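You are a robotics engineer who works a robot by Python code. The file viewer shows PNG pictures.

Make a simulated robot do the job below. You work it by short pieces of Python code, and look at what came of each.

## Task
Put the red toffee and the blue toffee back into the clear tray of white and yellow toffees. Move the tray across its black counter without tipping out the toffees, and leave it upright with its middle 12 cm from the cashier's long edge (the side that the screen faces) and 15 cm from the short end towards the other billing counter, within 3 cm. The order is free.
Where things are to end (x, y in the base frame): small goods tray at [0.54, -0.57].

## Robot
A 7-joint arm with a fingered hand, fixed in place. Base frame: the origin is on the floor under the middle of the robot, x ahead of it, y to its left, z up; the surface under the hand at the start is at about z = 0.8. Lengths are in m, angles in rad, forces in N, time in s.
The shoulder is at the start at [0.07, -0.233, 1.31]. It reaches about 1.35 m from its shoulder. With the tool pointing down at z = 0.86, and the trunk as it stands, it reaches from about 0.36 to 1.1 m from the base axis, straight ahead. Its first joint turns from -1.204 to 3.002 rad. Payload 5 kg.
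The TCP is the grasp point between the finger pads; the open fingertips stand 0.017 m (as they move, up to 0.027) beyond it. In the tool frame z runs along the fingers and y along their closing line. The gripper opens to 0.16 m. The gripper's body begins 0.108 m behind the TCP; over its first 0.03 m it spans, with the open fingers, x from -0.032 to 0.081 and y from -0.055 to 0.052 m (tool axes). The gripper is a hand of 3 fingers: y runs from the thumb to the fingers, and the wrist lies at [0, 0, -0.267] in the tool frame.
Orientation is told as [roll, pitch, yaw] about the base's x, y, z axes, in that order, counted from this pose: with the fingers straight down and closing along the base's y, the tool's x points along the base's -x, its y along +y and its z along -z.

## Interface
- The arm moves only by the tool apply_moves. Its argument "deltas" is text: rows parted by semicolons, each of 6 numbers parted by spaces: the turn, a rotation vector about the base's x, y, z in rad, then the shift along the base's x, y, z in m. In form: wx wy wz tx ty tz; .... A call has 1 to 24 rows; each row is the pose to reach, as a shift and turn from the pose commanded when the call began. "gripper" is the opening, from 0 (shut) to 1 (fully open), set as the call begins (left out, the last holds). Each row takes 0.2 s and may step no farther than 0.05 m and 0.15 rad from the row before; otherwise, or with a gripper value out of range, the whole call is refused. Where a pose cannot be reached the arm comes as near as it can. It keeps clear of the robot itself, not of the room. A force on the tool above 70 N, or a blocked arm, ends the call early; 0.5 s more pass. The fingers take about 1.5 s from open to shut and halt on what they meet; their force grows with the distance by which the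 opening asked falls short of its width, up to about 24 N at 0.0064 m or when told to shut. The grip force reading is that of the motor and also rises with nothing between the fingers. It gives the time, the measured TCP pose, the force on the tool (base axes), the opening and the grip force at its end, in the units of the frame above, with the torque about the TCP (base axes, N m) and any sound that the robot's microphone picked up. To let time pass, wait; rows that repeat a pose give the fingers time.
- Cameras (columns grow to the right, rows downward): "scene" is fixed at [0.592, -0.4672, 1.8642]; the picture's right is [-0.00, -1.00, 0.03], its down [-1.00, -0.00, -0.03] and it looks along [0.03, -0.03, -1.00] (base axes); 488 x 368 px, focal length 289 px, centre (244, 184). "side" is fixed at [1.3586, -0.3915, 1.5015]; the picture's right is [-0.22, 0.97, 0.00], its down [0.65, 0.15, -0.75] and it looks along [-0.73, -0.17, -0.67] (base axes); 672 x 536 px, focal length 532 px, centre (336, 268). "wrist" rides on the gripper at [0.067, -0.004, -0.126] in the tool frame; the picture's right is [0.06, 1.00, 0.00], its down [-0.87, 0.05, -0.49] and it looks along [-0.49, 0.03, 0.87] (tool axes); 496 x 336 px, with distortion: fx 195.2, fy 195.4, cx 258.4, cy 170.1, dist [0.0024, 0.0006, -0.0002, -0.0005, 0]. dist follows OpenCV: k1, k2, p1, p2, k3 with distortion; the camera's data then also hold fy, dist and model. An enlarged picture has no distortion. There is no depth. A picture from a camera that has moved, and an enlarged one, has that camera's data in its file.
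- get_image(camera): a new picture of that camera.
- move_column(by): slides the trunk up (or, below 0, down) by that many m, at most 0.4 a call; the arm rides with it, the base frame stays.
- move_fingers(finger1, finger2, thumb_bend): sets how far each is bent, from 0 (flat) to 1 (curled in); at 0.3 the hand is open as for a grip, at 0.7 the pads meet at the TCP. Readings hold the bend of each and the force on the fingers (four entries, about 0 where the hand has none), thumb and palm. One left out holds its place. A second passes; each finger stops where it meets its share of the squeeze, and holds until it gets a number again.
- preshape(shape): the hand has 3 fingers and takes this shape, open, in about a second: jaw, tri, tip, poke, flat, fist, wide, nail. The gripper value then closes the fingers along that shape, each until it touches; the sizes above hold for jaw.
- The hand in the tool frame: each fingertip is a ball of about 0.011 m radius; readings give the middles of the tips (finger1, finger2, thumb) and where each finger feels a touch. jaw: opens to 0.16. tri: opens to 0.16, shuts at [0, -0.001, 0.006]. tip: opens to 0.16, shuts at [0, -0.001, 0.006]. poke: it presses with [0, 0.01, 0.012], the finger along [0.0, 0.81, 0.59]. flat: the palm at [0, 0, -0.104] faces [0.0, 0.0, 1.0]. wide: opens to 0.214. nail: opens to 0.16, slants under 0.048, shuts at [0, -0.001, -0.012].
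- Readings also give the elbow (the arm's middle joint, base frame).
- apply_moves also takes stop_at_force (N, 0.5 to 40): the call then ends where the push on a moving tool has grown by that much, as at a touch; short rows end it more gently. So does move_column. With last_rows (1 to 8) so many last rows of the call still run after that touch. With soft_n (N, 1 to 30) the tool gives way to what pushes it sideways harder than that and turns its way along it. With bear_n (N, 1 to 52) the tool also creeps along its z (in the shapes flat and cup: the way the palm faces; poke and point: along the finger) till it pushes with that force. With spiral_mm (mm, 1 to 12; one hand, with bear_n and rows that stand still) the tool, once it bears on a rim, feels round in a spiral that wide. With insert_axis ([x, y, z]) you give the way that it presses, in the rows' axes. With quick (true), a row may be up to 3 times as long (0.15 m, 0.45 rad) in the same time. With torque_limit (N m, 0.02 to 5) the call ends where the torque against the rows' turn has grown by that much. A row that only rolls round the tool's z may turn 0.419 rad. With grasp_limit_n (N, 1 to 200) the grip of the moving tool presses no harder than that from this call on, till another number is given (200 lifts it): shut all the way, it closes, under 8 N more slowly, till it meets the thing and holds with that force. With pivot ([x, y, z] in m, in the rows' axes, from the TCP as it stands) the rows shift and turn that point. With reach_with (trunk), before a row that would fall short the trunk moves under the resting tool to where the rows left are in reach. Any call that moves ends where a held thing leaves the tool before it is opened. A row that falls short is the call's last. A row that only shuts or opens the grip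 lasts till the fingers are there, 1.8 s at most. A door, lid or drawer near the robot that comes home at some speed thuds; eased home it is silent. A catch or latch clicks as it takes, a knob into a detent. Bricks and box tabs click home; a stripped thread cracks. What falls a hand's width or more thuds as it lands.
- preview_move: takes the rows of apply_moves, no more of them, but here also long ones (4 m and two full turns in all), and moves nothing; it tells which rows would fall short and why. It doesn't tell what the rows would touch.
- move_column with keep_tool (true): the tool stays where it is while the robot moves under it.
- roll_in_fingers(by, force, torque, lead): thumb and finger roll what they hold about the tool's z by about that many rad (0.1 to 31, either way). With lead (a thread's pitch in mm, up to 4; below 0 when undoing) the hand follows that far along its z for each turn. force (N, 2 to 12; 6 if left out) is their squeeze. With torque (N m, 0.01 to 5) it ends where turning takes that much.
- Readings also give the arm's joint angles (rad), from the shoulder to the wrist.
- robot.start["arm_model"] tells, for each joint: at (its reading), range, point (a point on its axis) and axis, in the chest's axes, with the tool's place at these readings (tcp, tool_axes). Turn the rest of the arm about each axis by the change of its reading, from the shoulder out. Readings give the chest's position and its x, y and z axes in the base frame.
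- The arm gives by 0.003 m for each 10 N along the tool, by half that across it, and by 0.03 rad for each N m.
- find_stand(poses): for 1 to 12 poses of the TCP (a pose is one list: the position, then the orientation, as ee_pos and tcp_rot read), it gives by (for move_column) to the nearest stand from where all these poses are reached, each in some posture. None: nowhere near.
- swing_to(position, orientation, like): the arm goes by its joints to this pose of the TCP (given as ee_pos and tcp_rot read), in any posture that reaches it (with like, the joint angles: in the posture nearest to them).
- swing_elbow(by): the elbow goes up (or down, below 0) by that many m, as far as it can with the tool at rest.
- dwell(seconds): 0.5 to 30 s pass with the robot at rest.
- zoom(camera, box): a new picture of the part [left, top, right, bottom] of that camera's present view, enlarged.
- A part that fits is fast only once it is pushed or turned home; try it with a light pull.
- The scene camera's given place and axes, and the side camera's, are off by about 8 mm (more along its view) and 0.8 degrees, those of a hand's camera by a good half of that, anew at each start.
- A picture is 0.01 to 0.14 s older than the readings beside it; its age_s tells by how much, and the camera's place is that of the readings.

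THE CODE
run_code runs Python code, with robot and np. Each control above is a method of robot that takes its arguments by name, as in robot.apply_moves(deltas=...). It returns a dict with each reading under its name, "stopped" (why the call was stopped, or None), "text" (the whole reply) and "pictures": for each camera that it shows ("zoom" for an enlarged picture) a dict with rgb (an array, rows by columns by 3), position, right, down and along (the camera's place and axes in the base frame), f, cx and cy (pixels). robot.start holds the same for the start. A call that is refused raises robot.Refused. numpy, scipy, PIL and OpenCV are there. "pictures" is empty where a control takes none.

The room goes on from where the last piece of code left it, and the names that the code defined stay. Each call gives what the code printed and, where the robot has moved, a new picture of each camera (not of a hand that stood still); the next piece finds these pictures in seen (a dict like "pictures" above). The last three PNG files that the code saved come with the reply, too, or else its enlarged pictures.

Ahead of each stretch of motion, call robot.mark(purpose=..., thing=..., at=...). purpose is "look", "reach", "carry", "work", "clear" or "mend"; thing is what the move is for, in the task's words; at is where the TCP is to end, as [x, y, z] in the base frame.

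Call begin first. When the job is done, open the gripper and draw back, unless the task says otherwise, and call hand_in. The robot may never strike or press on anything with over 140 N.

Request:
begin()

```text
The code runs in /workdir/runs/start0.
time: 0.0
ee_pos: [0.4386, -0.6134, 1.1491]
tcp_rot: [0.0, 0.001, 0.001]
ft_force: [-0.4, 0.1, 0.2]
ft_torque: [-0.01, -0.01, 0.05]
grip_width: 0.16
grasp_force: 0.0
shape: jaw
bend: [0.3, 0.3, 0.3]
finger forces: [0.0, 0.0, 0.1, 0.0, 0.0, 0.1]
fingertips: [[0.0143, 0.0898, 0.0073], [-0.0151, 0.0895, 0.0076], [-0.0002, -0.0911, 0.0048]]
joint angles: [0.264, 2.166, -0.276, 2.222, -1.229, 0.463, 0.571]
elbow: [0.025, -0.7041, 1.6159]
trunk travel left (down, up): [-0.7, 0.24]
chest position: [0.0012, -0.0074, 1.3088]
chest axes: [[1.0, -0.0002, -0.0015], [0.0002, 1.0, 0.0058], [0.0015, -0.0058, 1.0]]
at 0 s; pictures: scene, wrist, side
```

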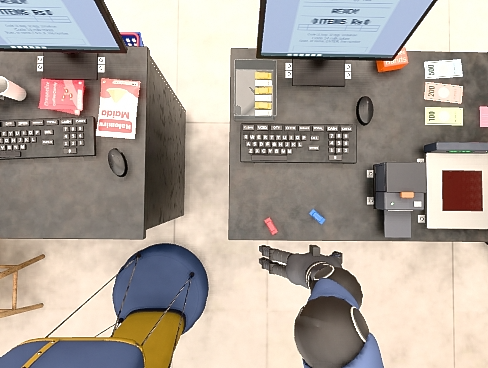

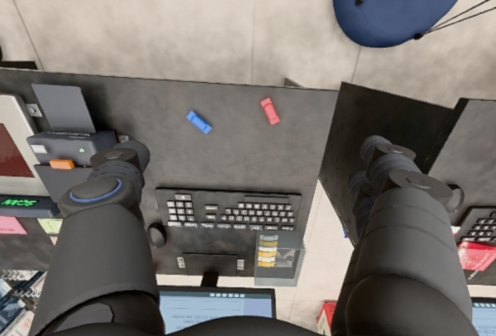

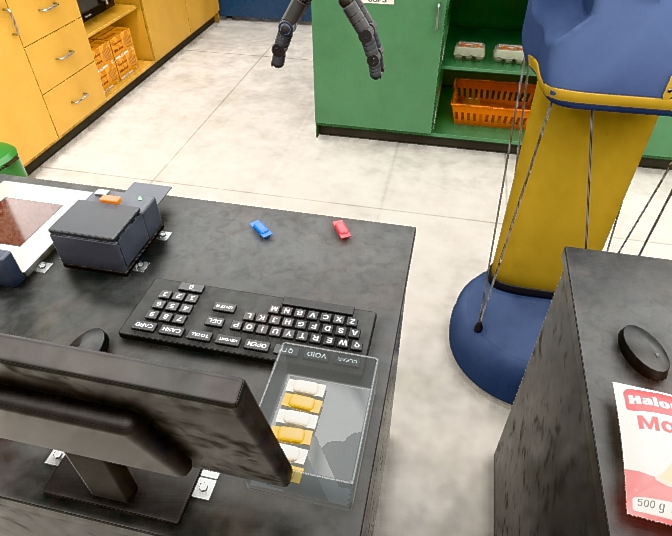

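```python
print(robot.start.keys())
for k,v in robot.start['pictures'].items():
    print(k,{a:(b if a!='rgb' else b.shape) for a,b in v.items()})
print(robot.start['arm_model'])
from PIL import Image
z1=robot.zoom(camera='scene',box=[215,40,315,140])
z2=robot.zoom(camera='side',box=[220,320,420,520])
z3=robot.zoom(camera='scene',box=[220,170,340,260])
print(z1['text'])
for k,v in z1['pictures'].items():
    print(k,{a:(b if a!='rgb' else b.shape) for a,b in v.items()})
```

```text
dict_keys(['stopped', 'text', 'time', 'ee_pos', 'tcp_rot', 'ft_force', 'ft_torque', 'grip_width', 'grasp_force', 'shape', 'bend', 'finger forces', 'fingertips', 'joint angles', 'elbow', 'trunk travel left (down, up)', 'chest position', 'chest axes', 'pictures', 'arm_model'])
scene {'position': array([ 0.592 , -0.4672,  1.8642]), 'right': array([-2.000e-04, -9.996e-01,  2.780e-02]), 'down': array([-9.994e-01, -7.000e-04, -3.370e-02]), 'along': array([ 0.0337, -0.0278, -0.999 ]), 'f': 289.1, 'cx': 244.0, 'cy': 184.0, 'age_s': 0.111, 'rgb': (368, 488, 3)}
wrist {'position': array([ 0.3721, -0.6194,  1.2764]), 'right': array([-6.130e-02,  9.981e-01,  3.000e-04]), 'down': array([0.8705, 0.0533, 0.4893]), 'along': array([ 0.4884,  0.0303, -0.8721]), 'f': 195.2, 'cx': 258.4, 'cy': 170.1, 'fy': 195.4, 'dist': array([ 0.0024,  0.0006, -0.0002, -0.0005,  0.    ]), 'model': 'radial', 'age_s': 0.113, 'rgb': (336, 496, 3)}
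side {'position': array([ 1.3586, -0.3915,  1.5015]), 'right': array([-0.2232,  0.9748,  0.    ]), 'down': array([ 0.6499,  0.1488, -0.7453]), 'along': array([-0.7265, -0.1663, -0.6667]), 'f': 531.8, 'cx': 336.0, 'cy': 268.0, 'age_s': 0.104, 'rgb': (536, 672, 3)}
{'at': [0.26407, 2.16613, -0.27524, 2.2225, -1.22889, 0.46338, 0.57107], 'range': [[-1.15192, 2.96706], [-0.40143, 2.56563], [-2.56563, 2.56563], [0.03491, 2.51327], [-1.46608, 1.46608], [-2.00713, 2.00713], [-3.00197, 3.00197]], 'point': [[0.068, -0.1377, 0.0014], [0.068, -0.2256, 0.002], [0.0432, -0.3646, 0.0939], [0.0225, -0.6946, 0.3099], [0.4116, -0.5619, 0.1989], [0.4346, -0.5982, 0.1151], [0.4347, -0.5988, 0.0601]], 'axis': [[0.0, -1.0, 0.0058], [-0.9649, -0.0015, -0.2626], [-0.1472, -0.8249, 0.5458], [0.053, 0.5445, 0.8371], [0.4821, -0.7481, 0.4561], [0.8417, 0.54, -0.0039], [0.0022, -0.0107, -0.9999]], 'slides': [False, False, False, False, False, False, False], 'tcp': [0.4352, -0.6011, -0.1516], 'tool_axes': [[-1.0, 0.0007, -0.0023], [0.0007, 0.9999, -0.0107], [0.0022, -0.0107, -0.9999]]}
3.68 times; it has an f, cx and cy of its own
zoom {'position': array([ 0.592 , -0.4672,  1.8642]), 'right': array([-2.000e-04, -9.996e-01,  2.780e-02]), 'down': array([-9.994e-01, -7.000e-04, -3.370e-02]), 'along': array([ 0.0337, -0.0278, -0.999 ]), 'f': 1063.8, 'cx': 166.7, 'cy': 529.9, 'age_s': 0.111, 'rgb': (368, 488, 3)}
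at 0 s; pictures: 002_zoom.png, 003_zoom.png, 004_zoom.png
```

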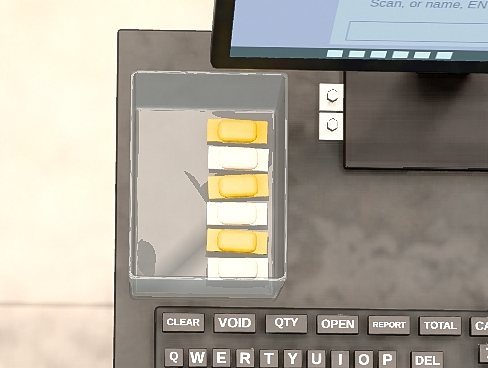

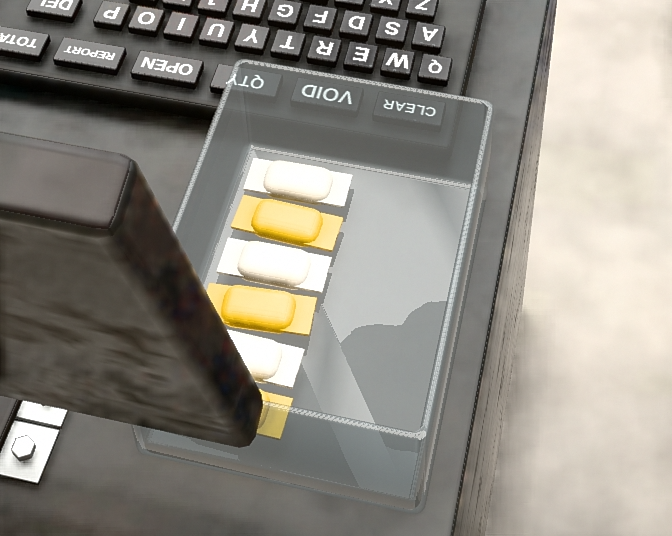

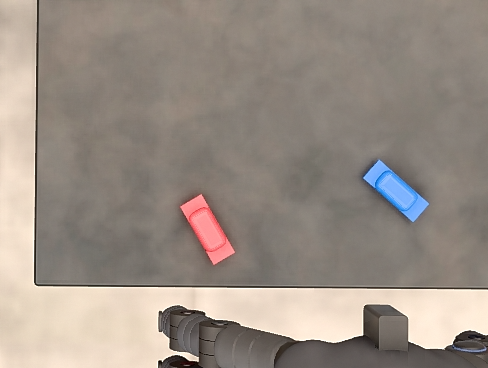

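```python
import cv2
def ray(p,u,v):
    fy=p.get('fy',p['f'])
    x=(u-p['cx'])/p['f'];y=(v-p['cy'])/fy
    if 'dist' in p and p['dist'] is not None:
        K=np.array([[p['f'],0,p['cx']],[0,fy,p['cy']],[0,0,1.]])
        x,y=cv2.undistortPoints(np.array([[[u,v]]],float),K,np.array(p['dist']))[0,0]
    d=np.array(p['along'])+x*np.array(p['right'])+y*np.array(p['down'])
    return np.array(p['position']),d/np.linalg.norm(d)
def onz(p,u,v,z):
    o,d=ray(p,u,v); return o+d*(z-o[2])/d[2]
def tri(*obs):
    A=np.zeros((3,3));b=np.zeros(3);R=[]
    for p,u,v in obs:
        o,d=ray(p,u,v);M=np.eye(3)-np.outer(d,d);A+=M;b+=M@o;R.append((o,M))
    X=np.linalg.solve(A,b)
    return X,[float(np.linalg.norm(M@(X-o))) for o,M in R]
def proj(p,X):
    d=np.array(X)-p['position'];z=d@p['along']
    return p['cx']+p['f']*(d@p['right'])/z, p['cy']+p.get('fy',p['f'])*(d@p['down'])/z
def zm(cam,box):
    return robot.zoom(camera=cam,box=box)['pictures']['zoom']
def save(p,name,s=2):
    im=Image.fromarray(p['rgb']);im=im.resize((im.width*s,im.height*s),Image.LANCZOS);im.save(name)
np.set_printoptions(precision=4,suppress=True)
A=zm('scene',[220,50,300,130]);save(A,'a.png')
B=zm('side',[235,330,395,520]);save(B,'b.png')
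C=zm('side',[235,195,425,265]);save(C,'c.png')
for p in (A,B,C):print(p['f'],p['cx'],p['cy'],p['rgb'].shape)
```

```text
1329.8 170.4 616.4 (368, 488, 3)
1500.3 395.2 -174.9 (536, 672, 3)
1881.0 357.2 402.4 (536, 672, 3)
at 0 s; pictures: a.png, b.png, c.png
```

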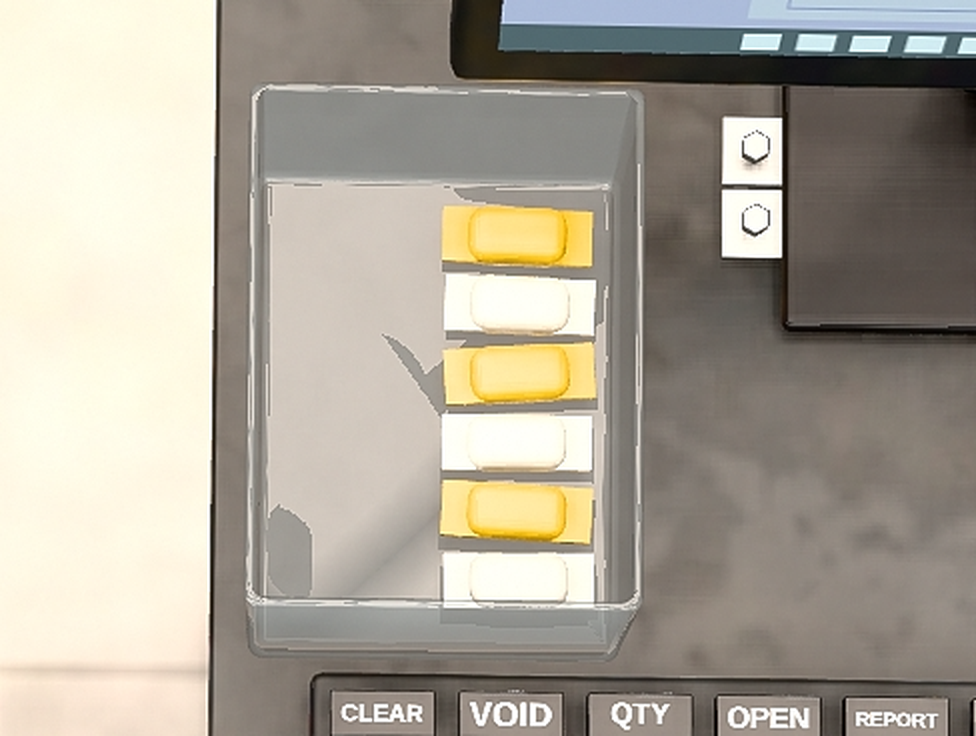

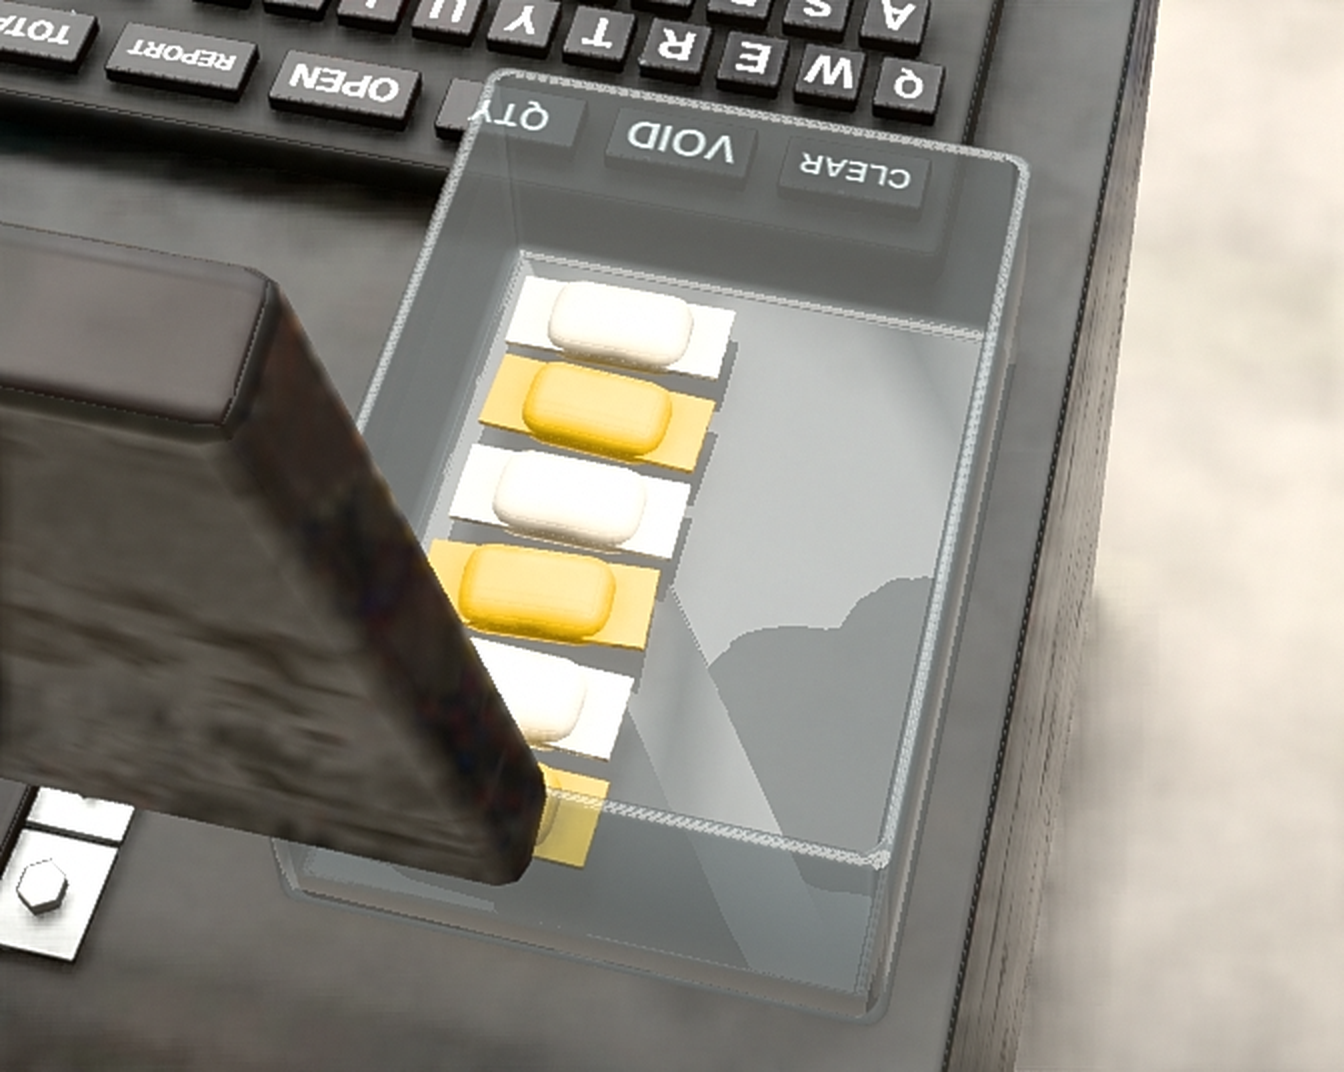

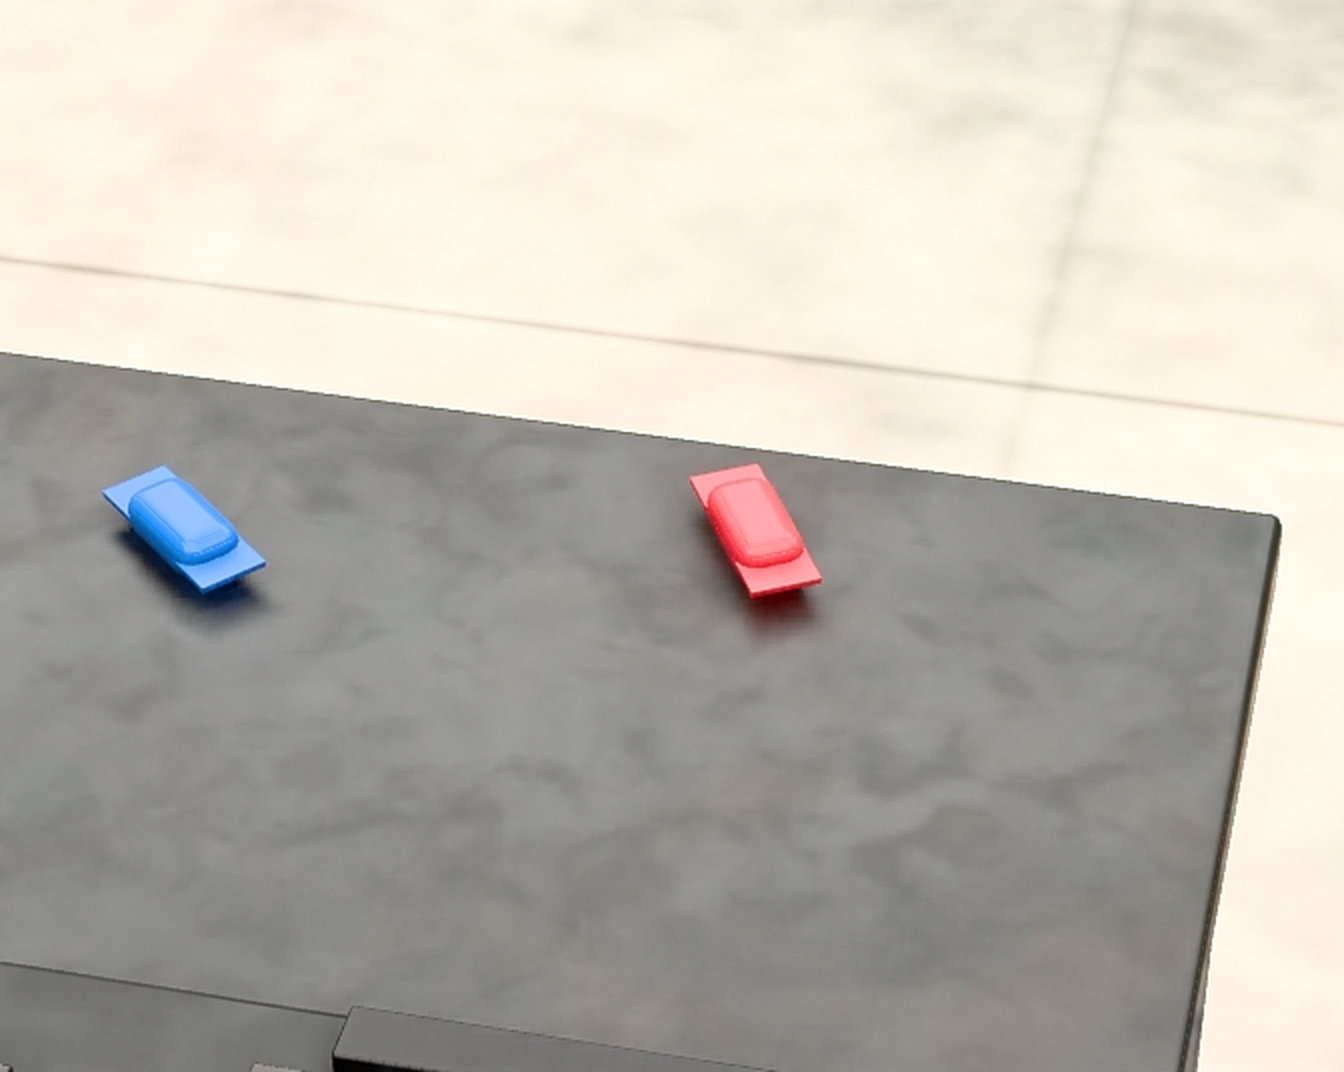

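```python
D=zm('scene',[220,185,340,250]);save(D,'d.png')
W1=zm('wrist',[175,70,350,150]);save(W1,'w1.png')
W2=zm('wrist',[235,205,325,305]);save(W2,'w2.png')
def h(p,u,v): return (p,u/2-0.25,v/2-0.25)
print('rim near +y',tri(h(A,249,603),h(B,1028,160)))
print('rim near -y',tri(h(A,640,607),h(B,492,68)))
print('rim far +y',tri(h(A,254,86),h(B,886,865)))
print('bottom far +y?',tri(h(A,266,182),h(B,866,998)))
print('yellow3',tri(h(A,519,373),h(B,538,585)))
print('yellow5',tri(h(A,517,509),h(B,597,402)))
for p in (D,W1,W2):print({a:(b if a!='rgb' else b.shape) for a,b in p.items()})
```

```text
rim near +y (array([ 0.8604, -0.451 ,  0.8772]), [0.00917456035415485, 0.009174560354154624])
rim near -y (array([ 0.8595, -0.5982,  0.875 ]), [0.009086864584554467, 0.00908686458455439])
rim far +y (array([ 1.0562, -0.4509,  0.8777]), [0.011006229231068108, 0.011006229231068039])
bottom far +y? (array([ 1.0522, -0.4551,  0.8028]), [0.011267919444439545, 0.01126791944443944])
yellow3 (array([ 0.9711, -0.5574,  0.8113]), [0.010572596827420806, 0.01057259682742079])
yellow5 (array([ 0.9157, -0.5568,  0.8128]), [0.010149700028535304, 0.010149700028535396])
{'position': array([ 0.592 , -0.4672,  1.8642]), 'right': array([-0.0002, -0.9996,  0.0278]), 'down': array([-0.9994, -0.0007, -0.0337]), 'along': array([ 0.0337, -0.0278, -0.999 ]), 'f': 1175.6, 'cx': 97.6, 'cy': 47.8, 'age_s': 0.111, 'rgb': (368, 488, 3)}
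{'position': array([ 0.3721, -0.6194,  1.2764]), 'right': array([-0.0613,  0.9981,  0.0003]), 'down': array([0.8705, 0.0533, 0.4893]), 'along': array([ 0.4884,  0.0303, -0.8721]), 'f': 553.6, 'cx': 236.1, 'cy': 335.3, 'age_s': 0.113, 'rgb': (331, 496, 3)}
{'position': array([ 0.3721, -0.6194,  1.2764]), 'right': array([-0.0613,  0.9981,  0.0003]), 'down': array([0.8705, 0.0533, 0.4893]), 'along': array([ 0.4884,  0.0303, -0.8721]), 'f': 647.1, 'cx': 176.2, 'cy': -115.8, 'age_s': 0.113, 'rgb': (331, 496, 3)}
at 0 s; pictures: d.png, w1.png, w2.png
```

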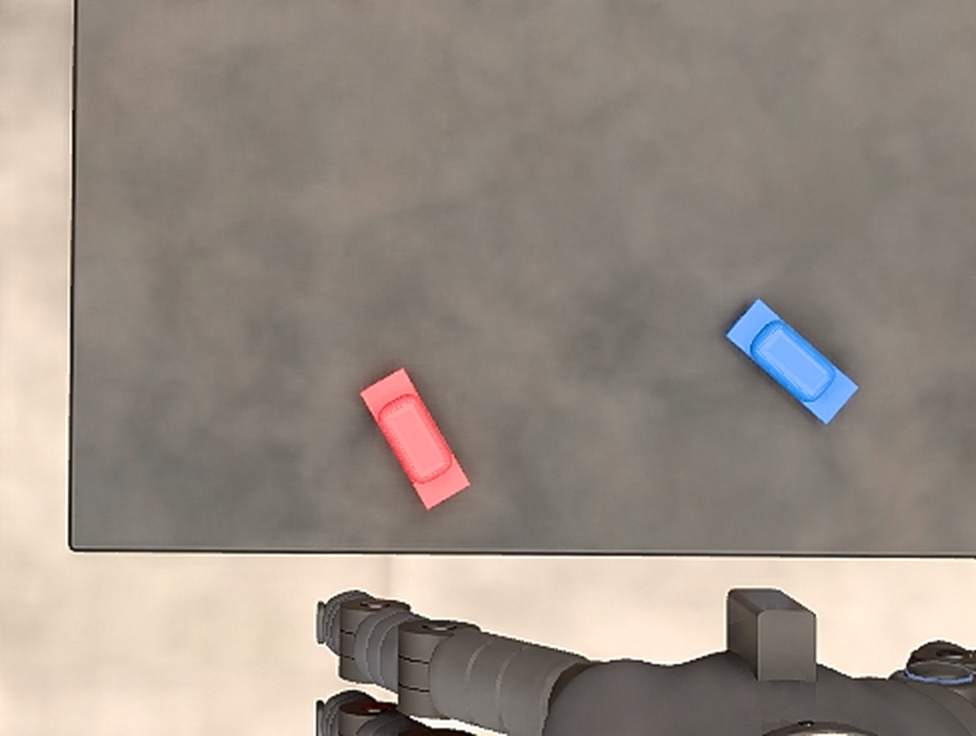

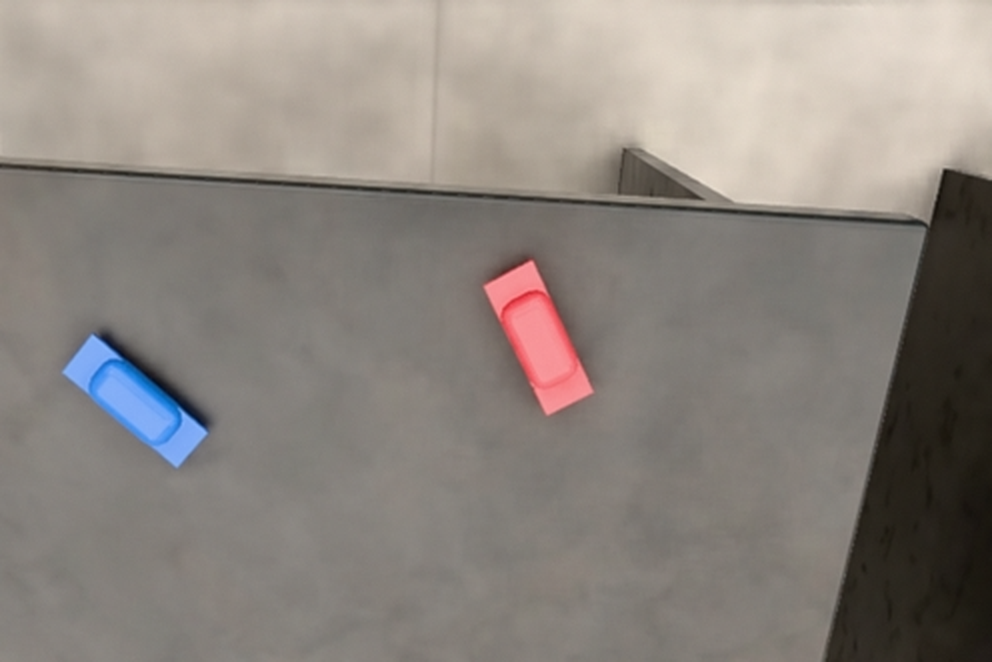

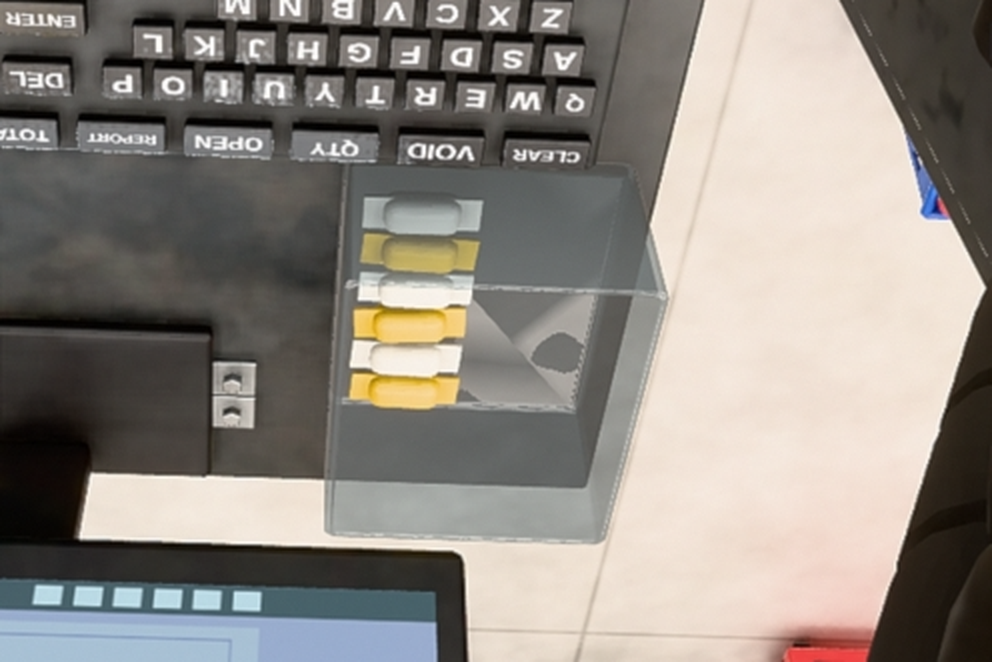

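```python
E=zm('side',[255,0,405,100]);save(E,'e.png')
F=zm('scene',[250,230,350,300]);save(F,'f.png')
G=zm('scene',[220,0,440,120]);save(G,'g.png')
s=robot.start
from scipy.spatial.transform import Rotation as Rot
R0=np.diag([-1.,1,-1])
def toolR(rpy): return Rot.from_euler('xyz',rpy).as_matrix()@R0
for t in s['fingertips']:
    X=np.array(s['ee_pos'])+toolR(s['tcp_rot'])@np.array(t)
    print(X,np.array(proj(E,X))*2+.5,np.array(proj(F,X))*2+.5)
```

```text
[ 0.4242 -0.5236  1.1418] [1130.4146  583.8229] [ 84.7951 333.1297]
[ 0.4536 -0.5239  1.1415] [1104.3133  642.1968] [ 85.5338 216.4661]
[ 0.4389 -0.7045  1.1443] [229.9362 521.9158] [792.3803 272.6563]
at 0 s; pictures: e.png, f.png, g.png
```

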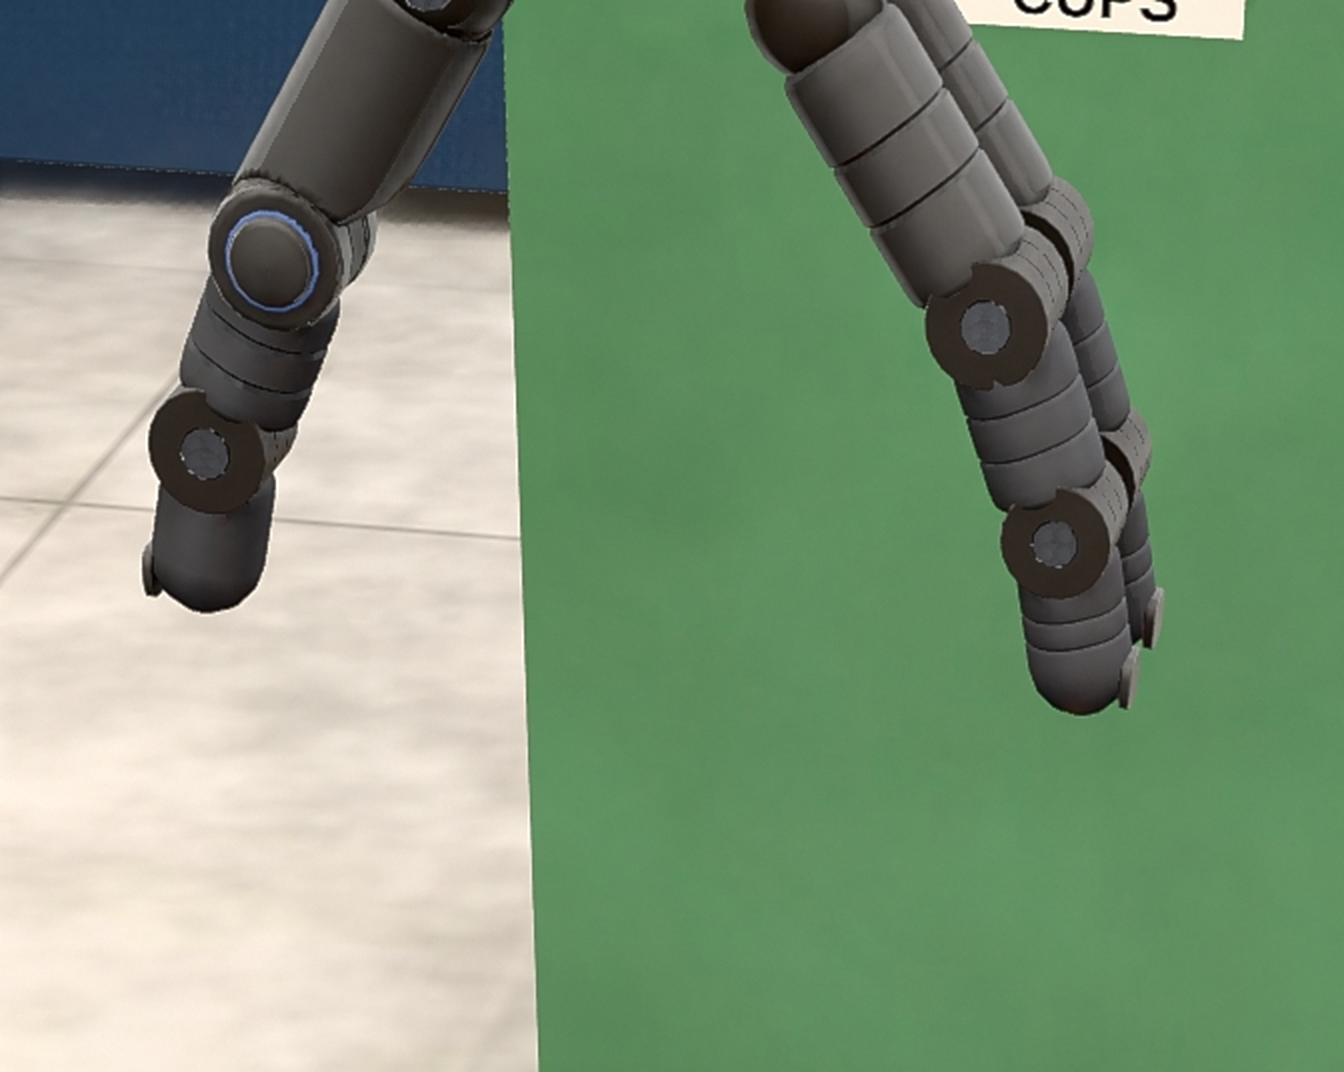

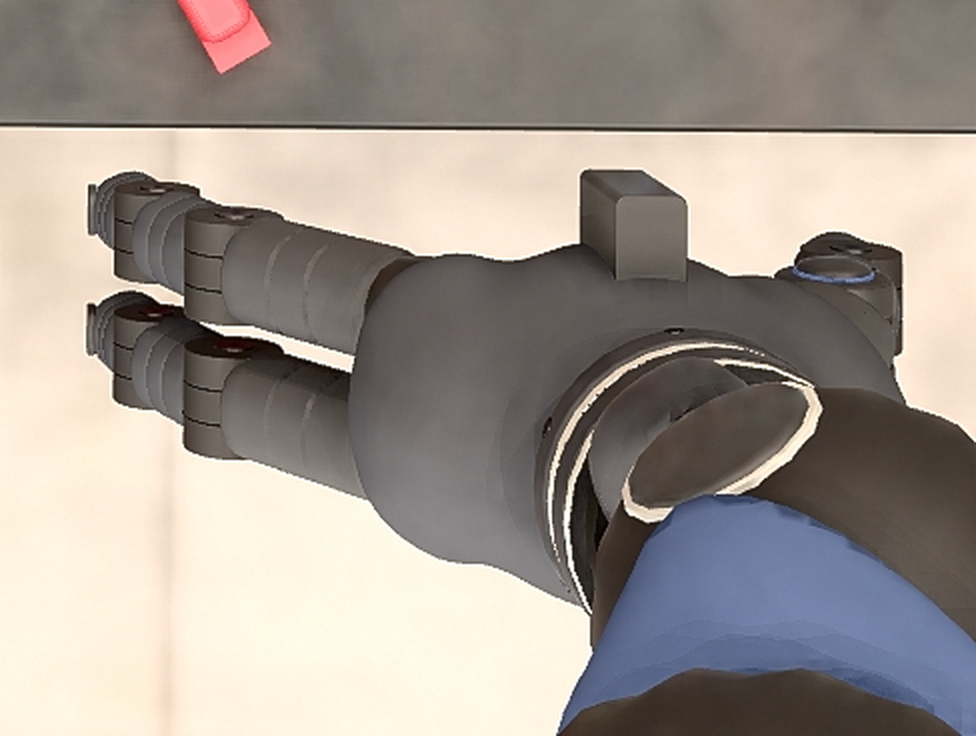

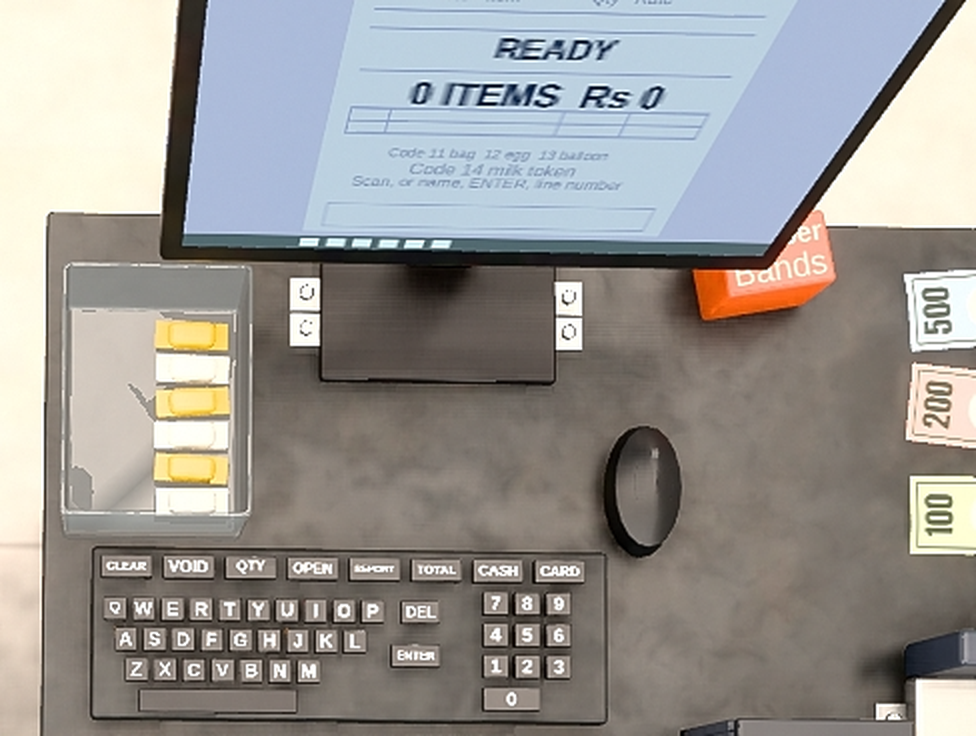

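```python
from scipy.optimize import least_squares
cams={'scene':0,'side':1,'wrist':2}
obs={} # name -> list of (cam,pic,u,v,sigma px)
def add(n,cam,p,u,v,sg=2.0): obs.setdefault(n,[]).append((cam,p,u/2-.25,v/2-.25,sg/2))
for n,a,b,c in [('r_fm',(403,368),(751,594),(548,415)),('r_fp',(360,393),(821,580),(593,392)),('r_np',(428,509),(758,463),(531,260)),('r_nm',(470,484),(690,476),(484,286)),
 ('b_fm',(759,299),(202,589),(178,467)),('b_fp',(726,335),(265,562),(208,431)),('b_np',(826,423),(164,465),(93,334)),('b_nm',(858,387),(103,494),(63,373)),('corner',(70,551),(1282,517),(929,223))]:
    add(n,'scene',D,*a);add(n,'side',C,*b);add(n,'wrist',W1,*c)
for n,a,b,c in [('rim_np',(247,604),(1031,158),(668,294)),('rim_nm',(641,608),(490,66),(345,284)),('rim_fp',(252,85),(887,866),(605,544)),('rim_fm',(645,90),None,(325,535)),
 ('CLEAR',(382,713),(855,170),(546,156)),('VOID',(510,714),(680,143),(441,152)),('OPEN',(768,718),(343,83),(228,143)),('bolt',(756,146),(41,885),(232,415)),
 ('y3_a',(443,351),(645,648),(466,340)),('y3_b',(446,406),(660,570),(467,311)),('y5_a',(440,537),(715,400),(480,241))]:
    add(n,'scene',A,*a,3)
    if b:add(n,'side',B,*b,3)
    if c:add(n,'wrist',W2,*c,3)
known={}
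for i,t in enumerate(s['fingertips']): known['tip%d'%i]=np.array(s['ee_pos'])+toolR(s['tcp_rot'])@np.array(t)
add('tip2','side',E,208,558,5);add('tip1','side',E,1080,662,5);add('tip1','scene',F,128,210,5);add('tip0','scene',F,128,329,5)
def corr(p,c):
    q=dict(p);Rm=np.array([p['right'],p['down'],p['along']]).T
    R2=Rm@Rot.from_rotvec(c[3:]).as_matrix()
    q['position']=p['position']+Rm@c[:3];q['right'],q['down'],q['along']=R2.T
    return q
def BA(priors={}):
    global CC,P
    names=[n for n in obs if n not in known]
    X0=[tri(*[(p,u,v) for _,p,u,v,_ in obs[n]])[0] for n in names]
    def f(x):
        c=x[:18].reshape(3,6);Pp=dict(zip(names,x[18:].reshape(-1,3)));Pp.update(known);r=[]
        for n in obs:
            for cam,p,u,v,sg in obs[n]:
                uu,vv=proj(corr(p,c[cams[cam]]),Pp[n]);r+=[(uu-u)/sg,(vv-v)/sg]
        for i,k in enumerate([1,1,.55]):
            r+=list(c[i]/(k*np.array([.005,.005,.008,.009,.009,.009])))
        for n,(val,sg) in priors.items(): r+=list((Pp[n]-val)/np.array(sg))
        return np.array(r)
    sol=least_squares(f,np.r_[np.zeros(18),np.ravel(X0)],loss='soft_l1',x_scale=.01)
    CC=sol.x[:18].reshape(3,6);P=dict(zip(names,sol.x[18:].reshape(-1,3)))
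    print(CC,'rms',np.sqrt(np.mean(sol.fun**2)))
    for n in names:print(n,P[n])
BA()
```

```text
[[-0.0054  0.0003 -0.0025 -0.0012 -0.0094 -0.0079]
 [ 0.0016 -0.0018 -0.0013  0.0027 -0.0015  0.0122]
 [ 0.0034  0.0003 -0.0027  0.0014  0.0001  0.0047]] rms 0.33223726404883835
r_fm [ 0.5048 -0.5751  0.8104]
r_fp [ 0.4937 -0.5563  0.8101]
r_np [ 0.442  -0.5868  0.8112]
r_nm [ 0.4531 -0.6055  0.8115]
b_fm [ 0.5367 -0.735   0.8112]
b_fp [ 0.5201 -0.7207  0.8109]
b_np [ 0.4813 -0.7655  0.812 ]
b_nm [ 0.4979 -0.7799  0.8111]
corner [ 0.4205 -0.4265  0.7991]
rim_np [ 0.8585 -0.4428  0.8811]
rim_nm [ 0.8587 -0.5903  0.882 ]
rim_fp [ 1.0549 -0.4425  0.8814]
rim_fm [ 1.0559 -0.5908  0.8806]
CLEAR [ 0.8303 -0.4954  0.8275]
VOID [ 0.8308 -0.5462  0.8271]
OPEN [ 0.8301 -0.648   0.8276]
bolt [ 1.0667 -0.6453  0.8083]
y3_a [ 0.98   -0.5185  0.8157]
y3_b [ 0.9577 -0.5202  0.8152]
y5_a [ 0.9046 -0.5185  0.8148]
at 0 s; pictures: none, as the robot has not moved
```

```python
def cp(cam,p): return corr(p,CC[cams[cam]])
def hh(cam,p,u,v): return (cp(cam,p),u/2-.25,v/2-.25)
print('screen bottom front',tri(hh('scene',A,451,78),hh('wrist',W2,464,551)))
print('screen bottom front3',tri(hh('scene',A,451,78),hh('wrist',W2,464,551),hh('side',B,547,785)))
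H=zm('side',[150,330,350,530]);save(H,'h.png')
W3=zm('wrist',[130,180,330,336]);save(W3,'w3.png')
I=zm('scene',[235,0,315,70]);save(I,'i.png')
for z in (0.9,0.95,1.0,1.1,1.2,1.25):
    print(z,onz(*hh('side',B,277,280),z),onz(*hh('side',B,547,785),z),onz(*hh('side',B,520,882),z))
print('kbd', onz(*hh('scene',G,93,548),0.82),onz(*hh('scene',G,92,718),0.82),onz(*hh('scene',G,607,722),0.82))
```

```text
screen bottom front (array([ 1.0565, -0.5173,  0.8864]), [0.00011145284010876858, 0.00011145284010870449])
screen bottom front3 (array([ 1.0557, -0.5174,  0.8872]), [0.0004040835383077819, 0.0003505309637491557, 0.0002663132712142151])
0.9 [ 0.9497 -0.6159  0.9   ] [ 1.0617 -0.515   0.9   ] [ 1.0834 -0.5146  0.9   ]
0.95 [ 0.9835 -0.5972  0.95  ] [ 1.0863 -0.5046  0.95  ] [ 1.1061 -0.5043  0.95  ]
1.0 [ 1.0173 -0.5785  1.    ] [ 1.1108 -0.4943  1.    ] [ 1.1289 -0.4939  1.    ]
1.1 [ 1.0849 -0.541   1.1   ] [ 1.1599 -0.4736  1.1   ] [ 1.1744 -0.4733  1.1   ]
1.2 [ 1.1526 -0.5036  1.2   ] [ 1.209  -0.4529  1.2   ] [ 1.2198 -0.4527  1.2   ]
1.25 [ 1.1864 -0.4849  1.25  ] [ 1.2335 -0.4425  1.25  ] [ 1.2426 -0.4423  1.25  ]
kbd [ 0.8465 -0.4678  0.82  ] [ 0.7064 -0.4682  0.82  ] [ 0.7073 -0.8929  0.82  ]
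at 0 s; pictures: h.png, w3.png, i.png
```

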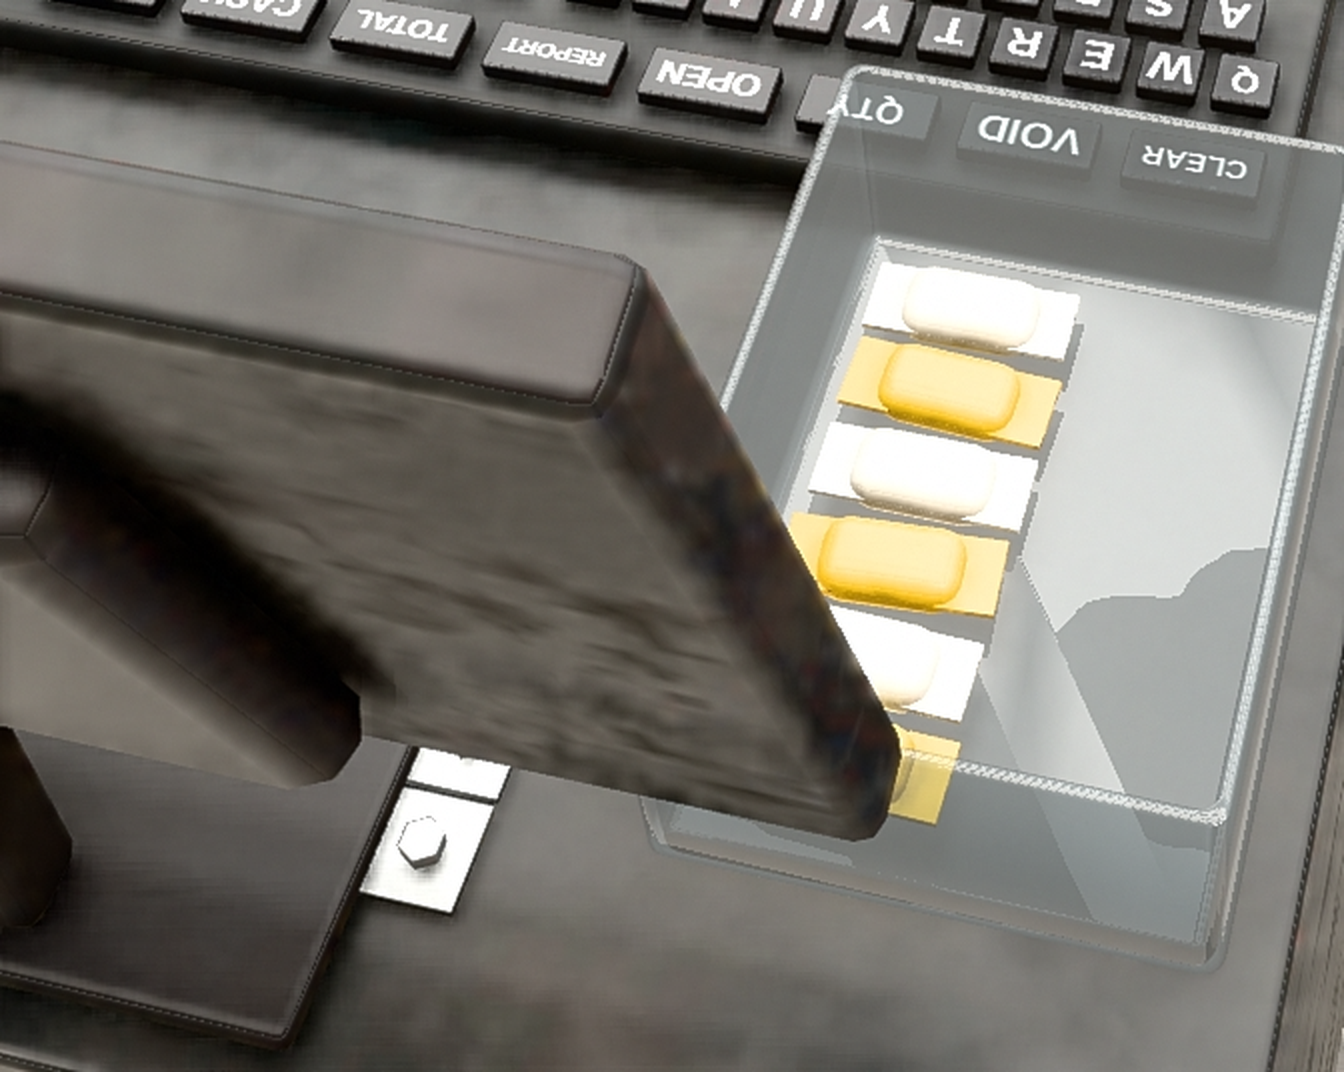

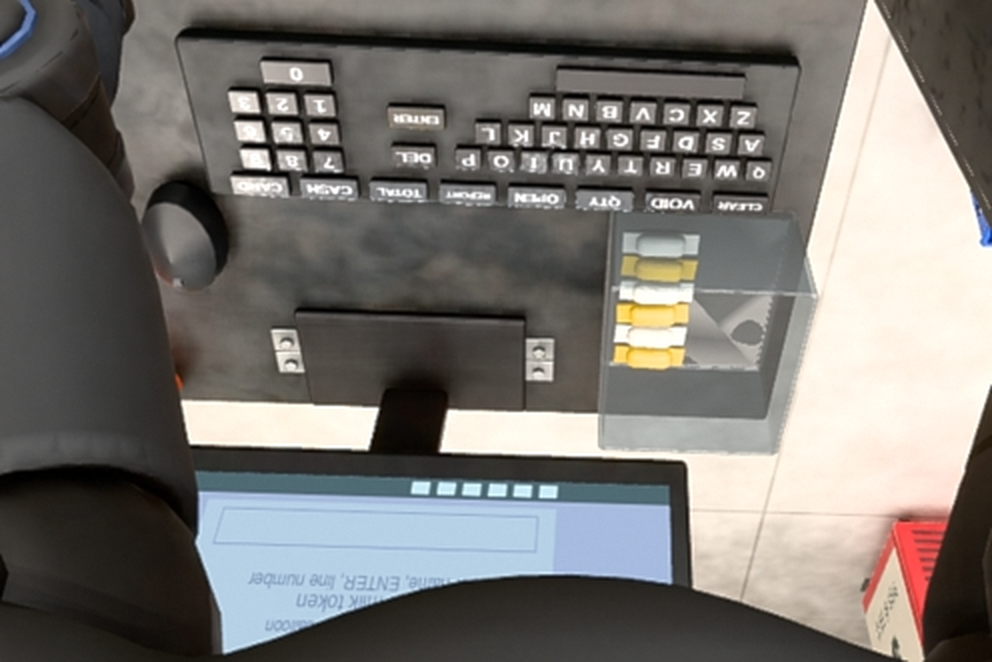

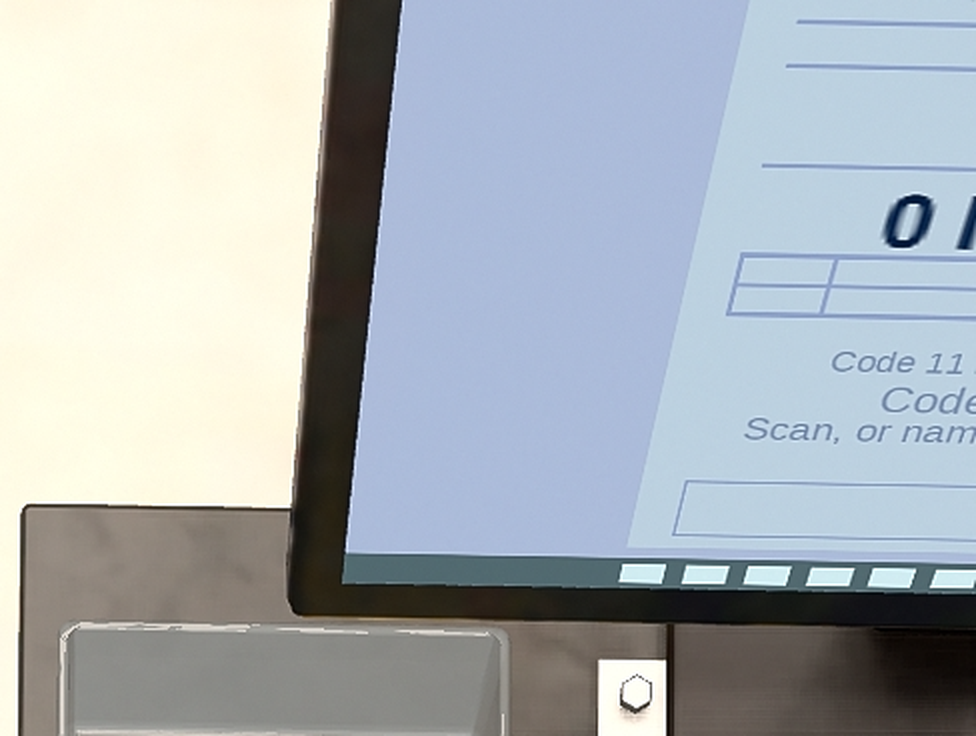

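```python
print('red top',tri(hh('scene',D,415,439),hh('side',C,752,512),hh('wrist',W1,539,338)))
print('blue top',tri(hh('scene',D,793,361),hh('side',C,181,511),hh('wrist',W1,133,402)))
print('tray near bottom',onz(*hh('scene',A,260,657),.8),onz(*hh('scene',A,612,660),.8),'kbd far',onz(*hh('scene',A,450,678),.82))
print('tray far bottom',onz(*hh('side',B,880,1025),.8),onz(*hh('side',B,288,898),.8))
def cen(pre):
    q={k:P[pre+'_'+k] for k in('fm','fp','np','nm')}
    c=sum(q.values())/4;d=(q['fm']+q['fp']-q['np']-q['nm'])/2
    return c,np.arctan2(d[1],d[0]),np.linalg.norm(d),np.linalg.norm((q['fp']+q['np']-q['fm']-q['nm'])/2)
for k in('r','b','rim'):print(k,cen(k))
cmd={'p':np.array(s['ee_pos']),'R':Rot.from_euler('xyz',s['tcp_rot'])}
def RZ(y,pitch=0): return Rot.from_euler('z',y)*Rot.from_euler('y',pitch)
def rows(poses,base=None):
    b=base or cmd
    return '; '.join(' '.join('%.5f'%v for v in np.r_[(R*b['R'].inv()).as_rotvec(),np.array(p)-b['p']]) for p,R in poses)
plan=[([.473,-.581,.87],RZ(.53)),([.473,-.581,.82],RZ(.53)),([.5,-.57,.93],RZ(.6)),([.93,-.482,.94],RZ(1.57)),([.93,-.482,.825],RZ(1.57)),([.93,-.482,.93],RZ(1.57)),([.957,-.5165,.93],RZ(0)),([.957,-.5165,.86],RZ(0)),([.95,-.5165,.92],RZ(0)),([.54,-.573,.92],RZ(0)),([.54,-.573,.86],RZ(0)),([.54,-.573,.93],RZ(0)),([.509,-.75,.93],RZ(.86)),([.509,-.75,.82],RZ(.86)),([.509,-.75,.93],RZ(.86)),([.55,-.538,.93],RZ(1.57)),([.55,-.538,.825],RZ(1.57))]
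print(robot.preview_move(deltas=rows(plan))['text'])
```

```text
red top (array([ 0.4725, -0.5813,  0.8151]), [0.0015116437356434396, 0.0007876643529017357, 0.0009787739424571076])
blue top (array([ 0.5084, -0.7501,  0.8162]), [0.0012785297286175314, 0.0006337937309192415, 0.0009368029755208953])
tray near bottom [ 0.8589 -0.4467  0.8   ] [ 0.8595 -0.5892  0.8   ] kbd far [ 0.8464 -0.5224  0.82  ]
tray far bottom [ 1.0531 -0.4435  0.8   ] [ 1.0535 -0.5888  0.8   ]
r (array([ 0.4734, -0.5809,  0.8108]), np.float64(0.531759467375309), np.float64(0.05993534107339128), np.float64(0.021813180081193928))
b (array([ 0.509 , -0.7503,  0.8113]), np.float64(0.8565730917107967), np.float64(0.0593186874437127), np.float64(0.021953100428098275))
rim (array([ 0.957 , -0.5166,  0.8813]), np.float64(-0.0005453146514321458), np.float64(0.1967773597069835), np.float64(0.1478931232304964))
would fall short: row 5, 6, 7, 8, 9 (row 5: joint 1, 2 at its end (1 is at the shoulder); short by 0.107 m and 0.0 rad; another posture of the arm reaches the last pose; with reach_with the robot looks for a place from which the rows are in reach)
fingertips at the last pose, as now bent (base frame): [[0.459, -0.553, 0.819], [0.459, -0.523, 0.819], [0.641, -0.538, 0.821]]
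at 0 s; pictures: scene, wrist, side
```

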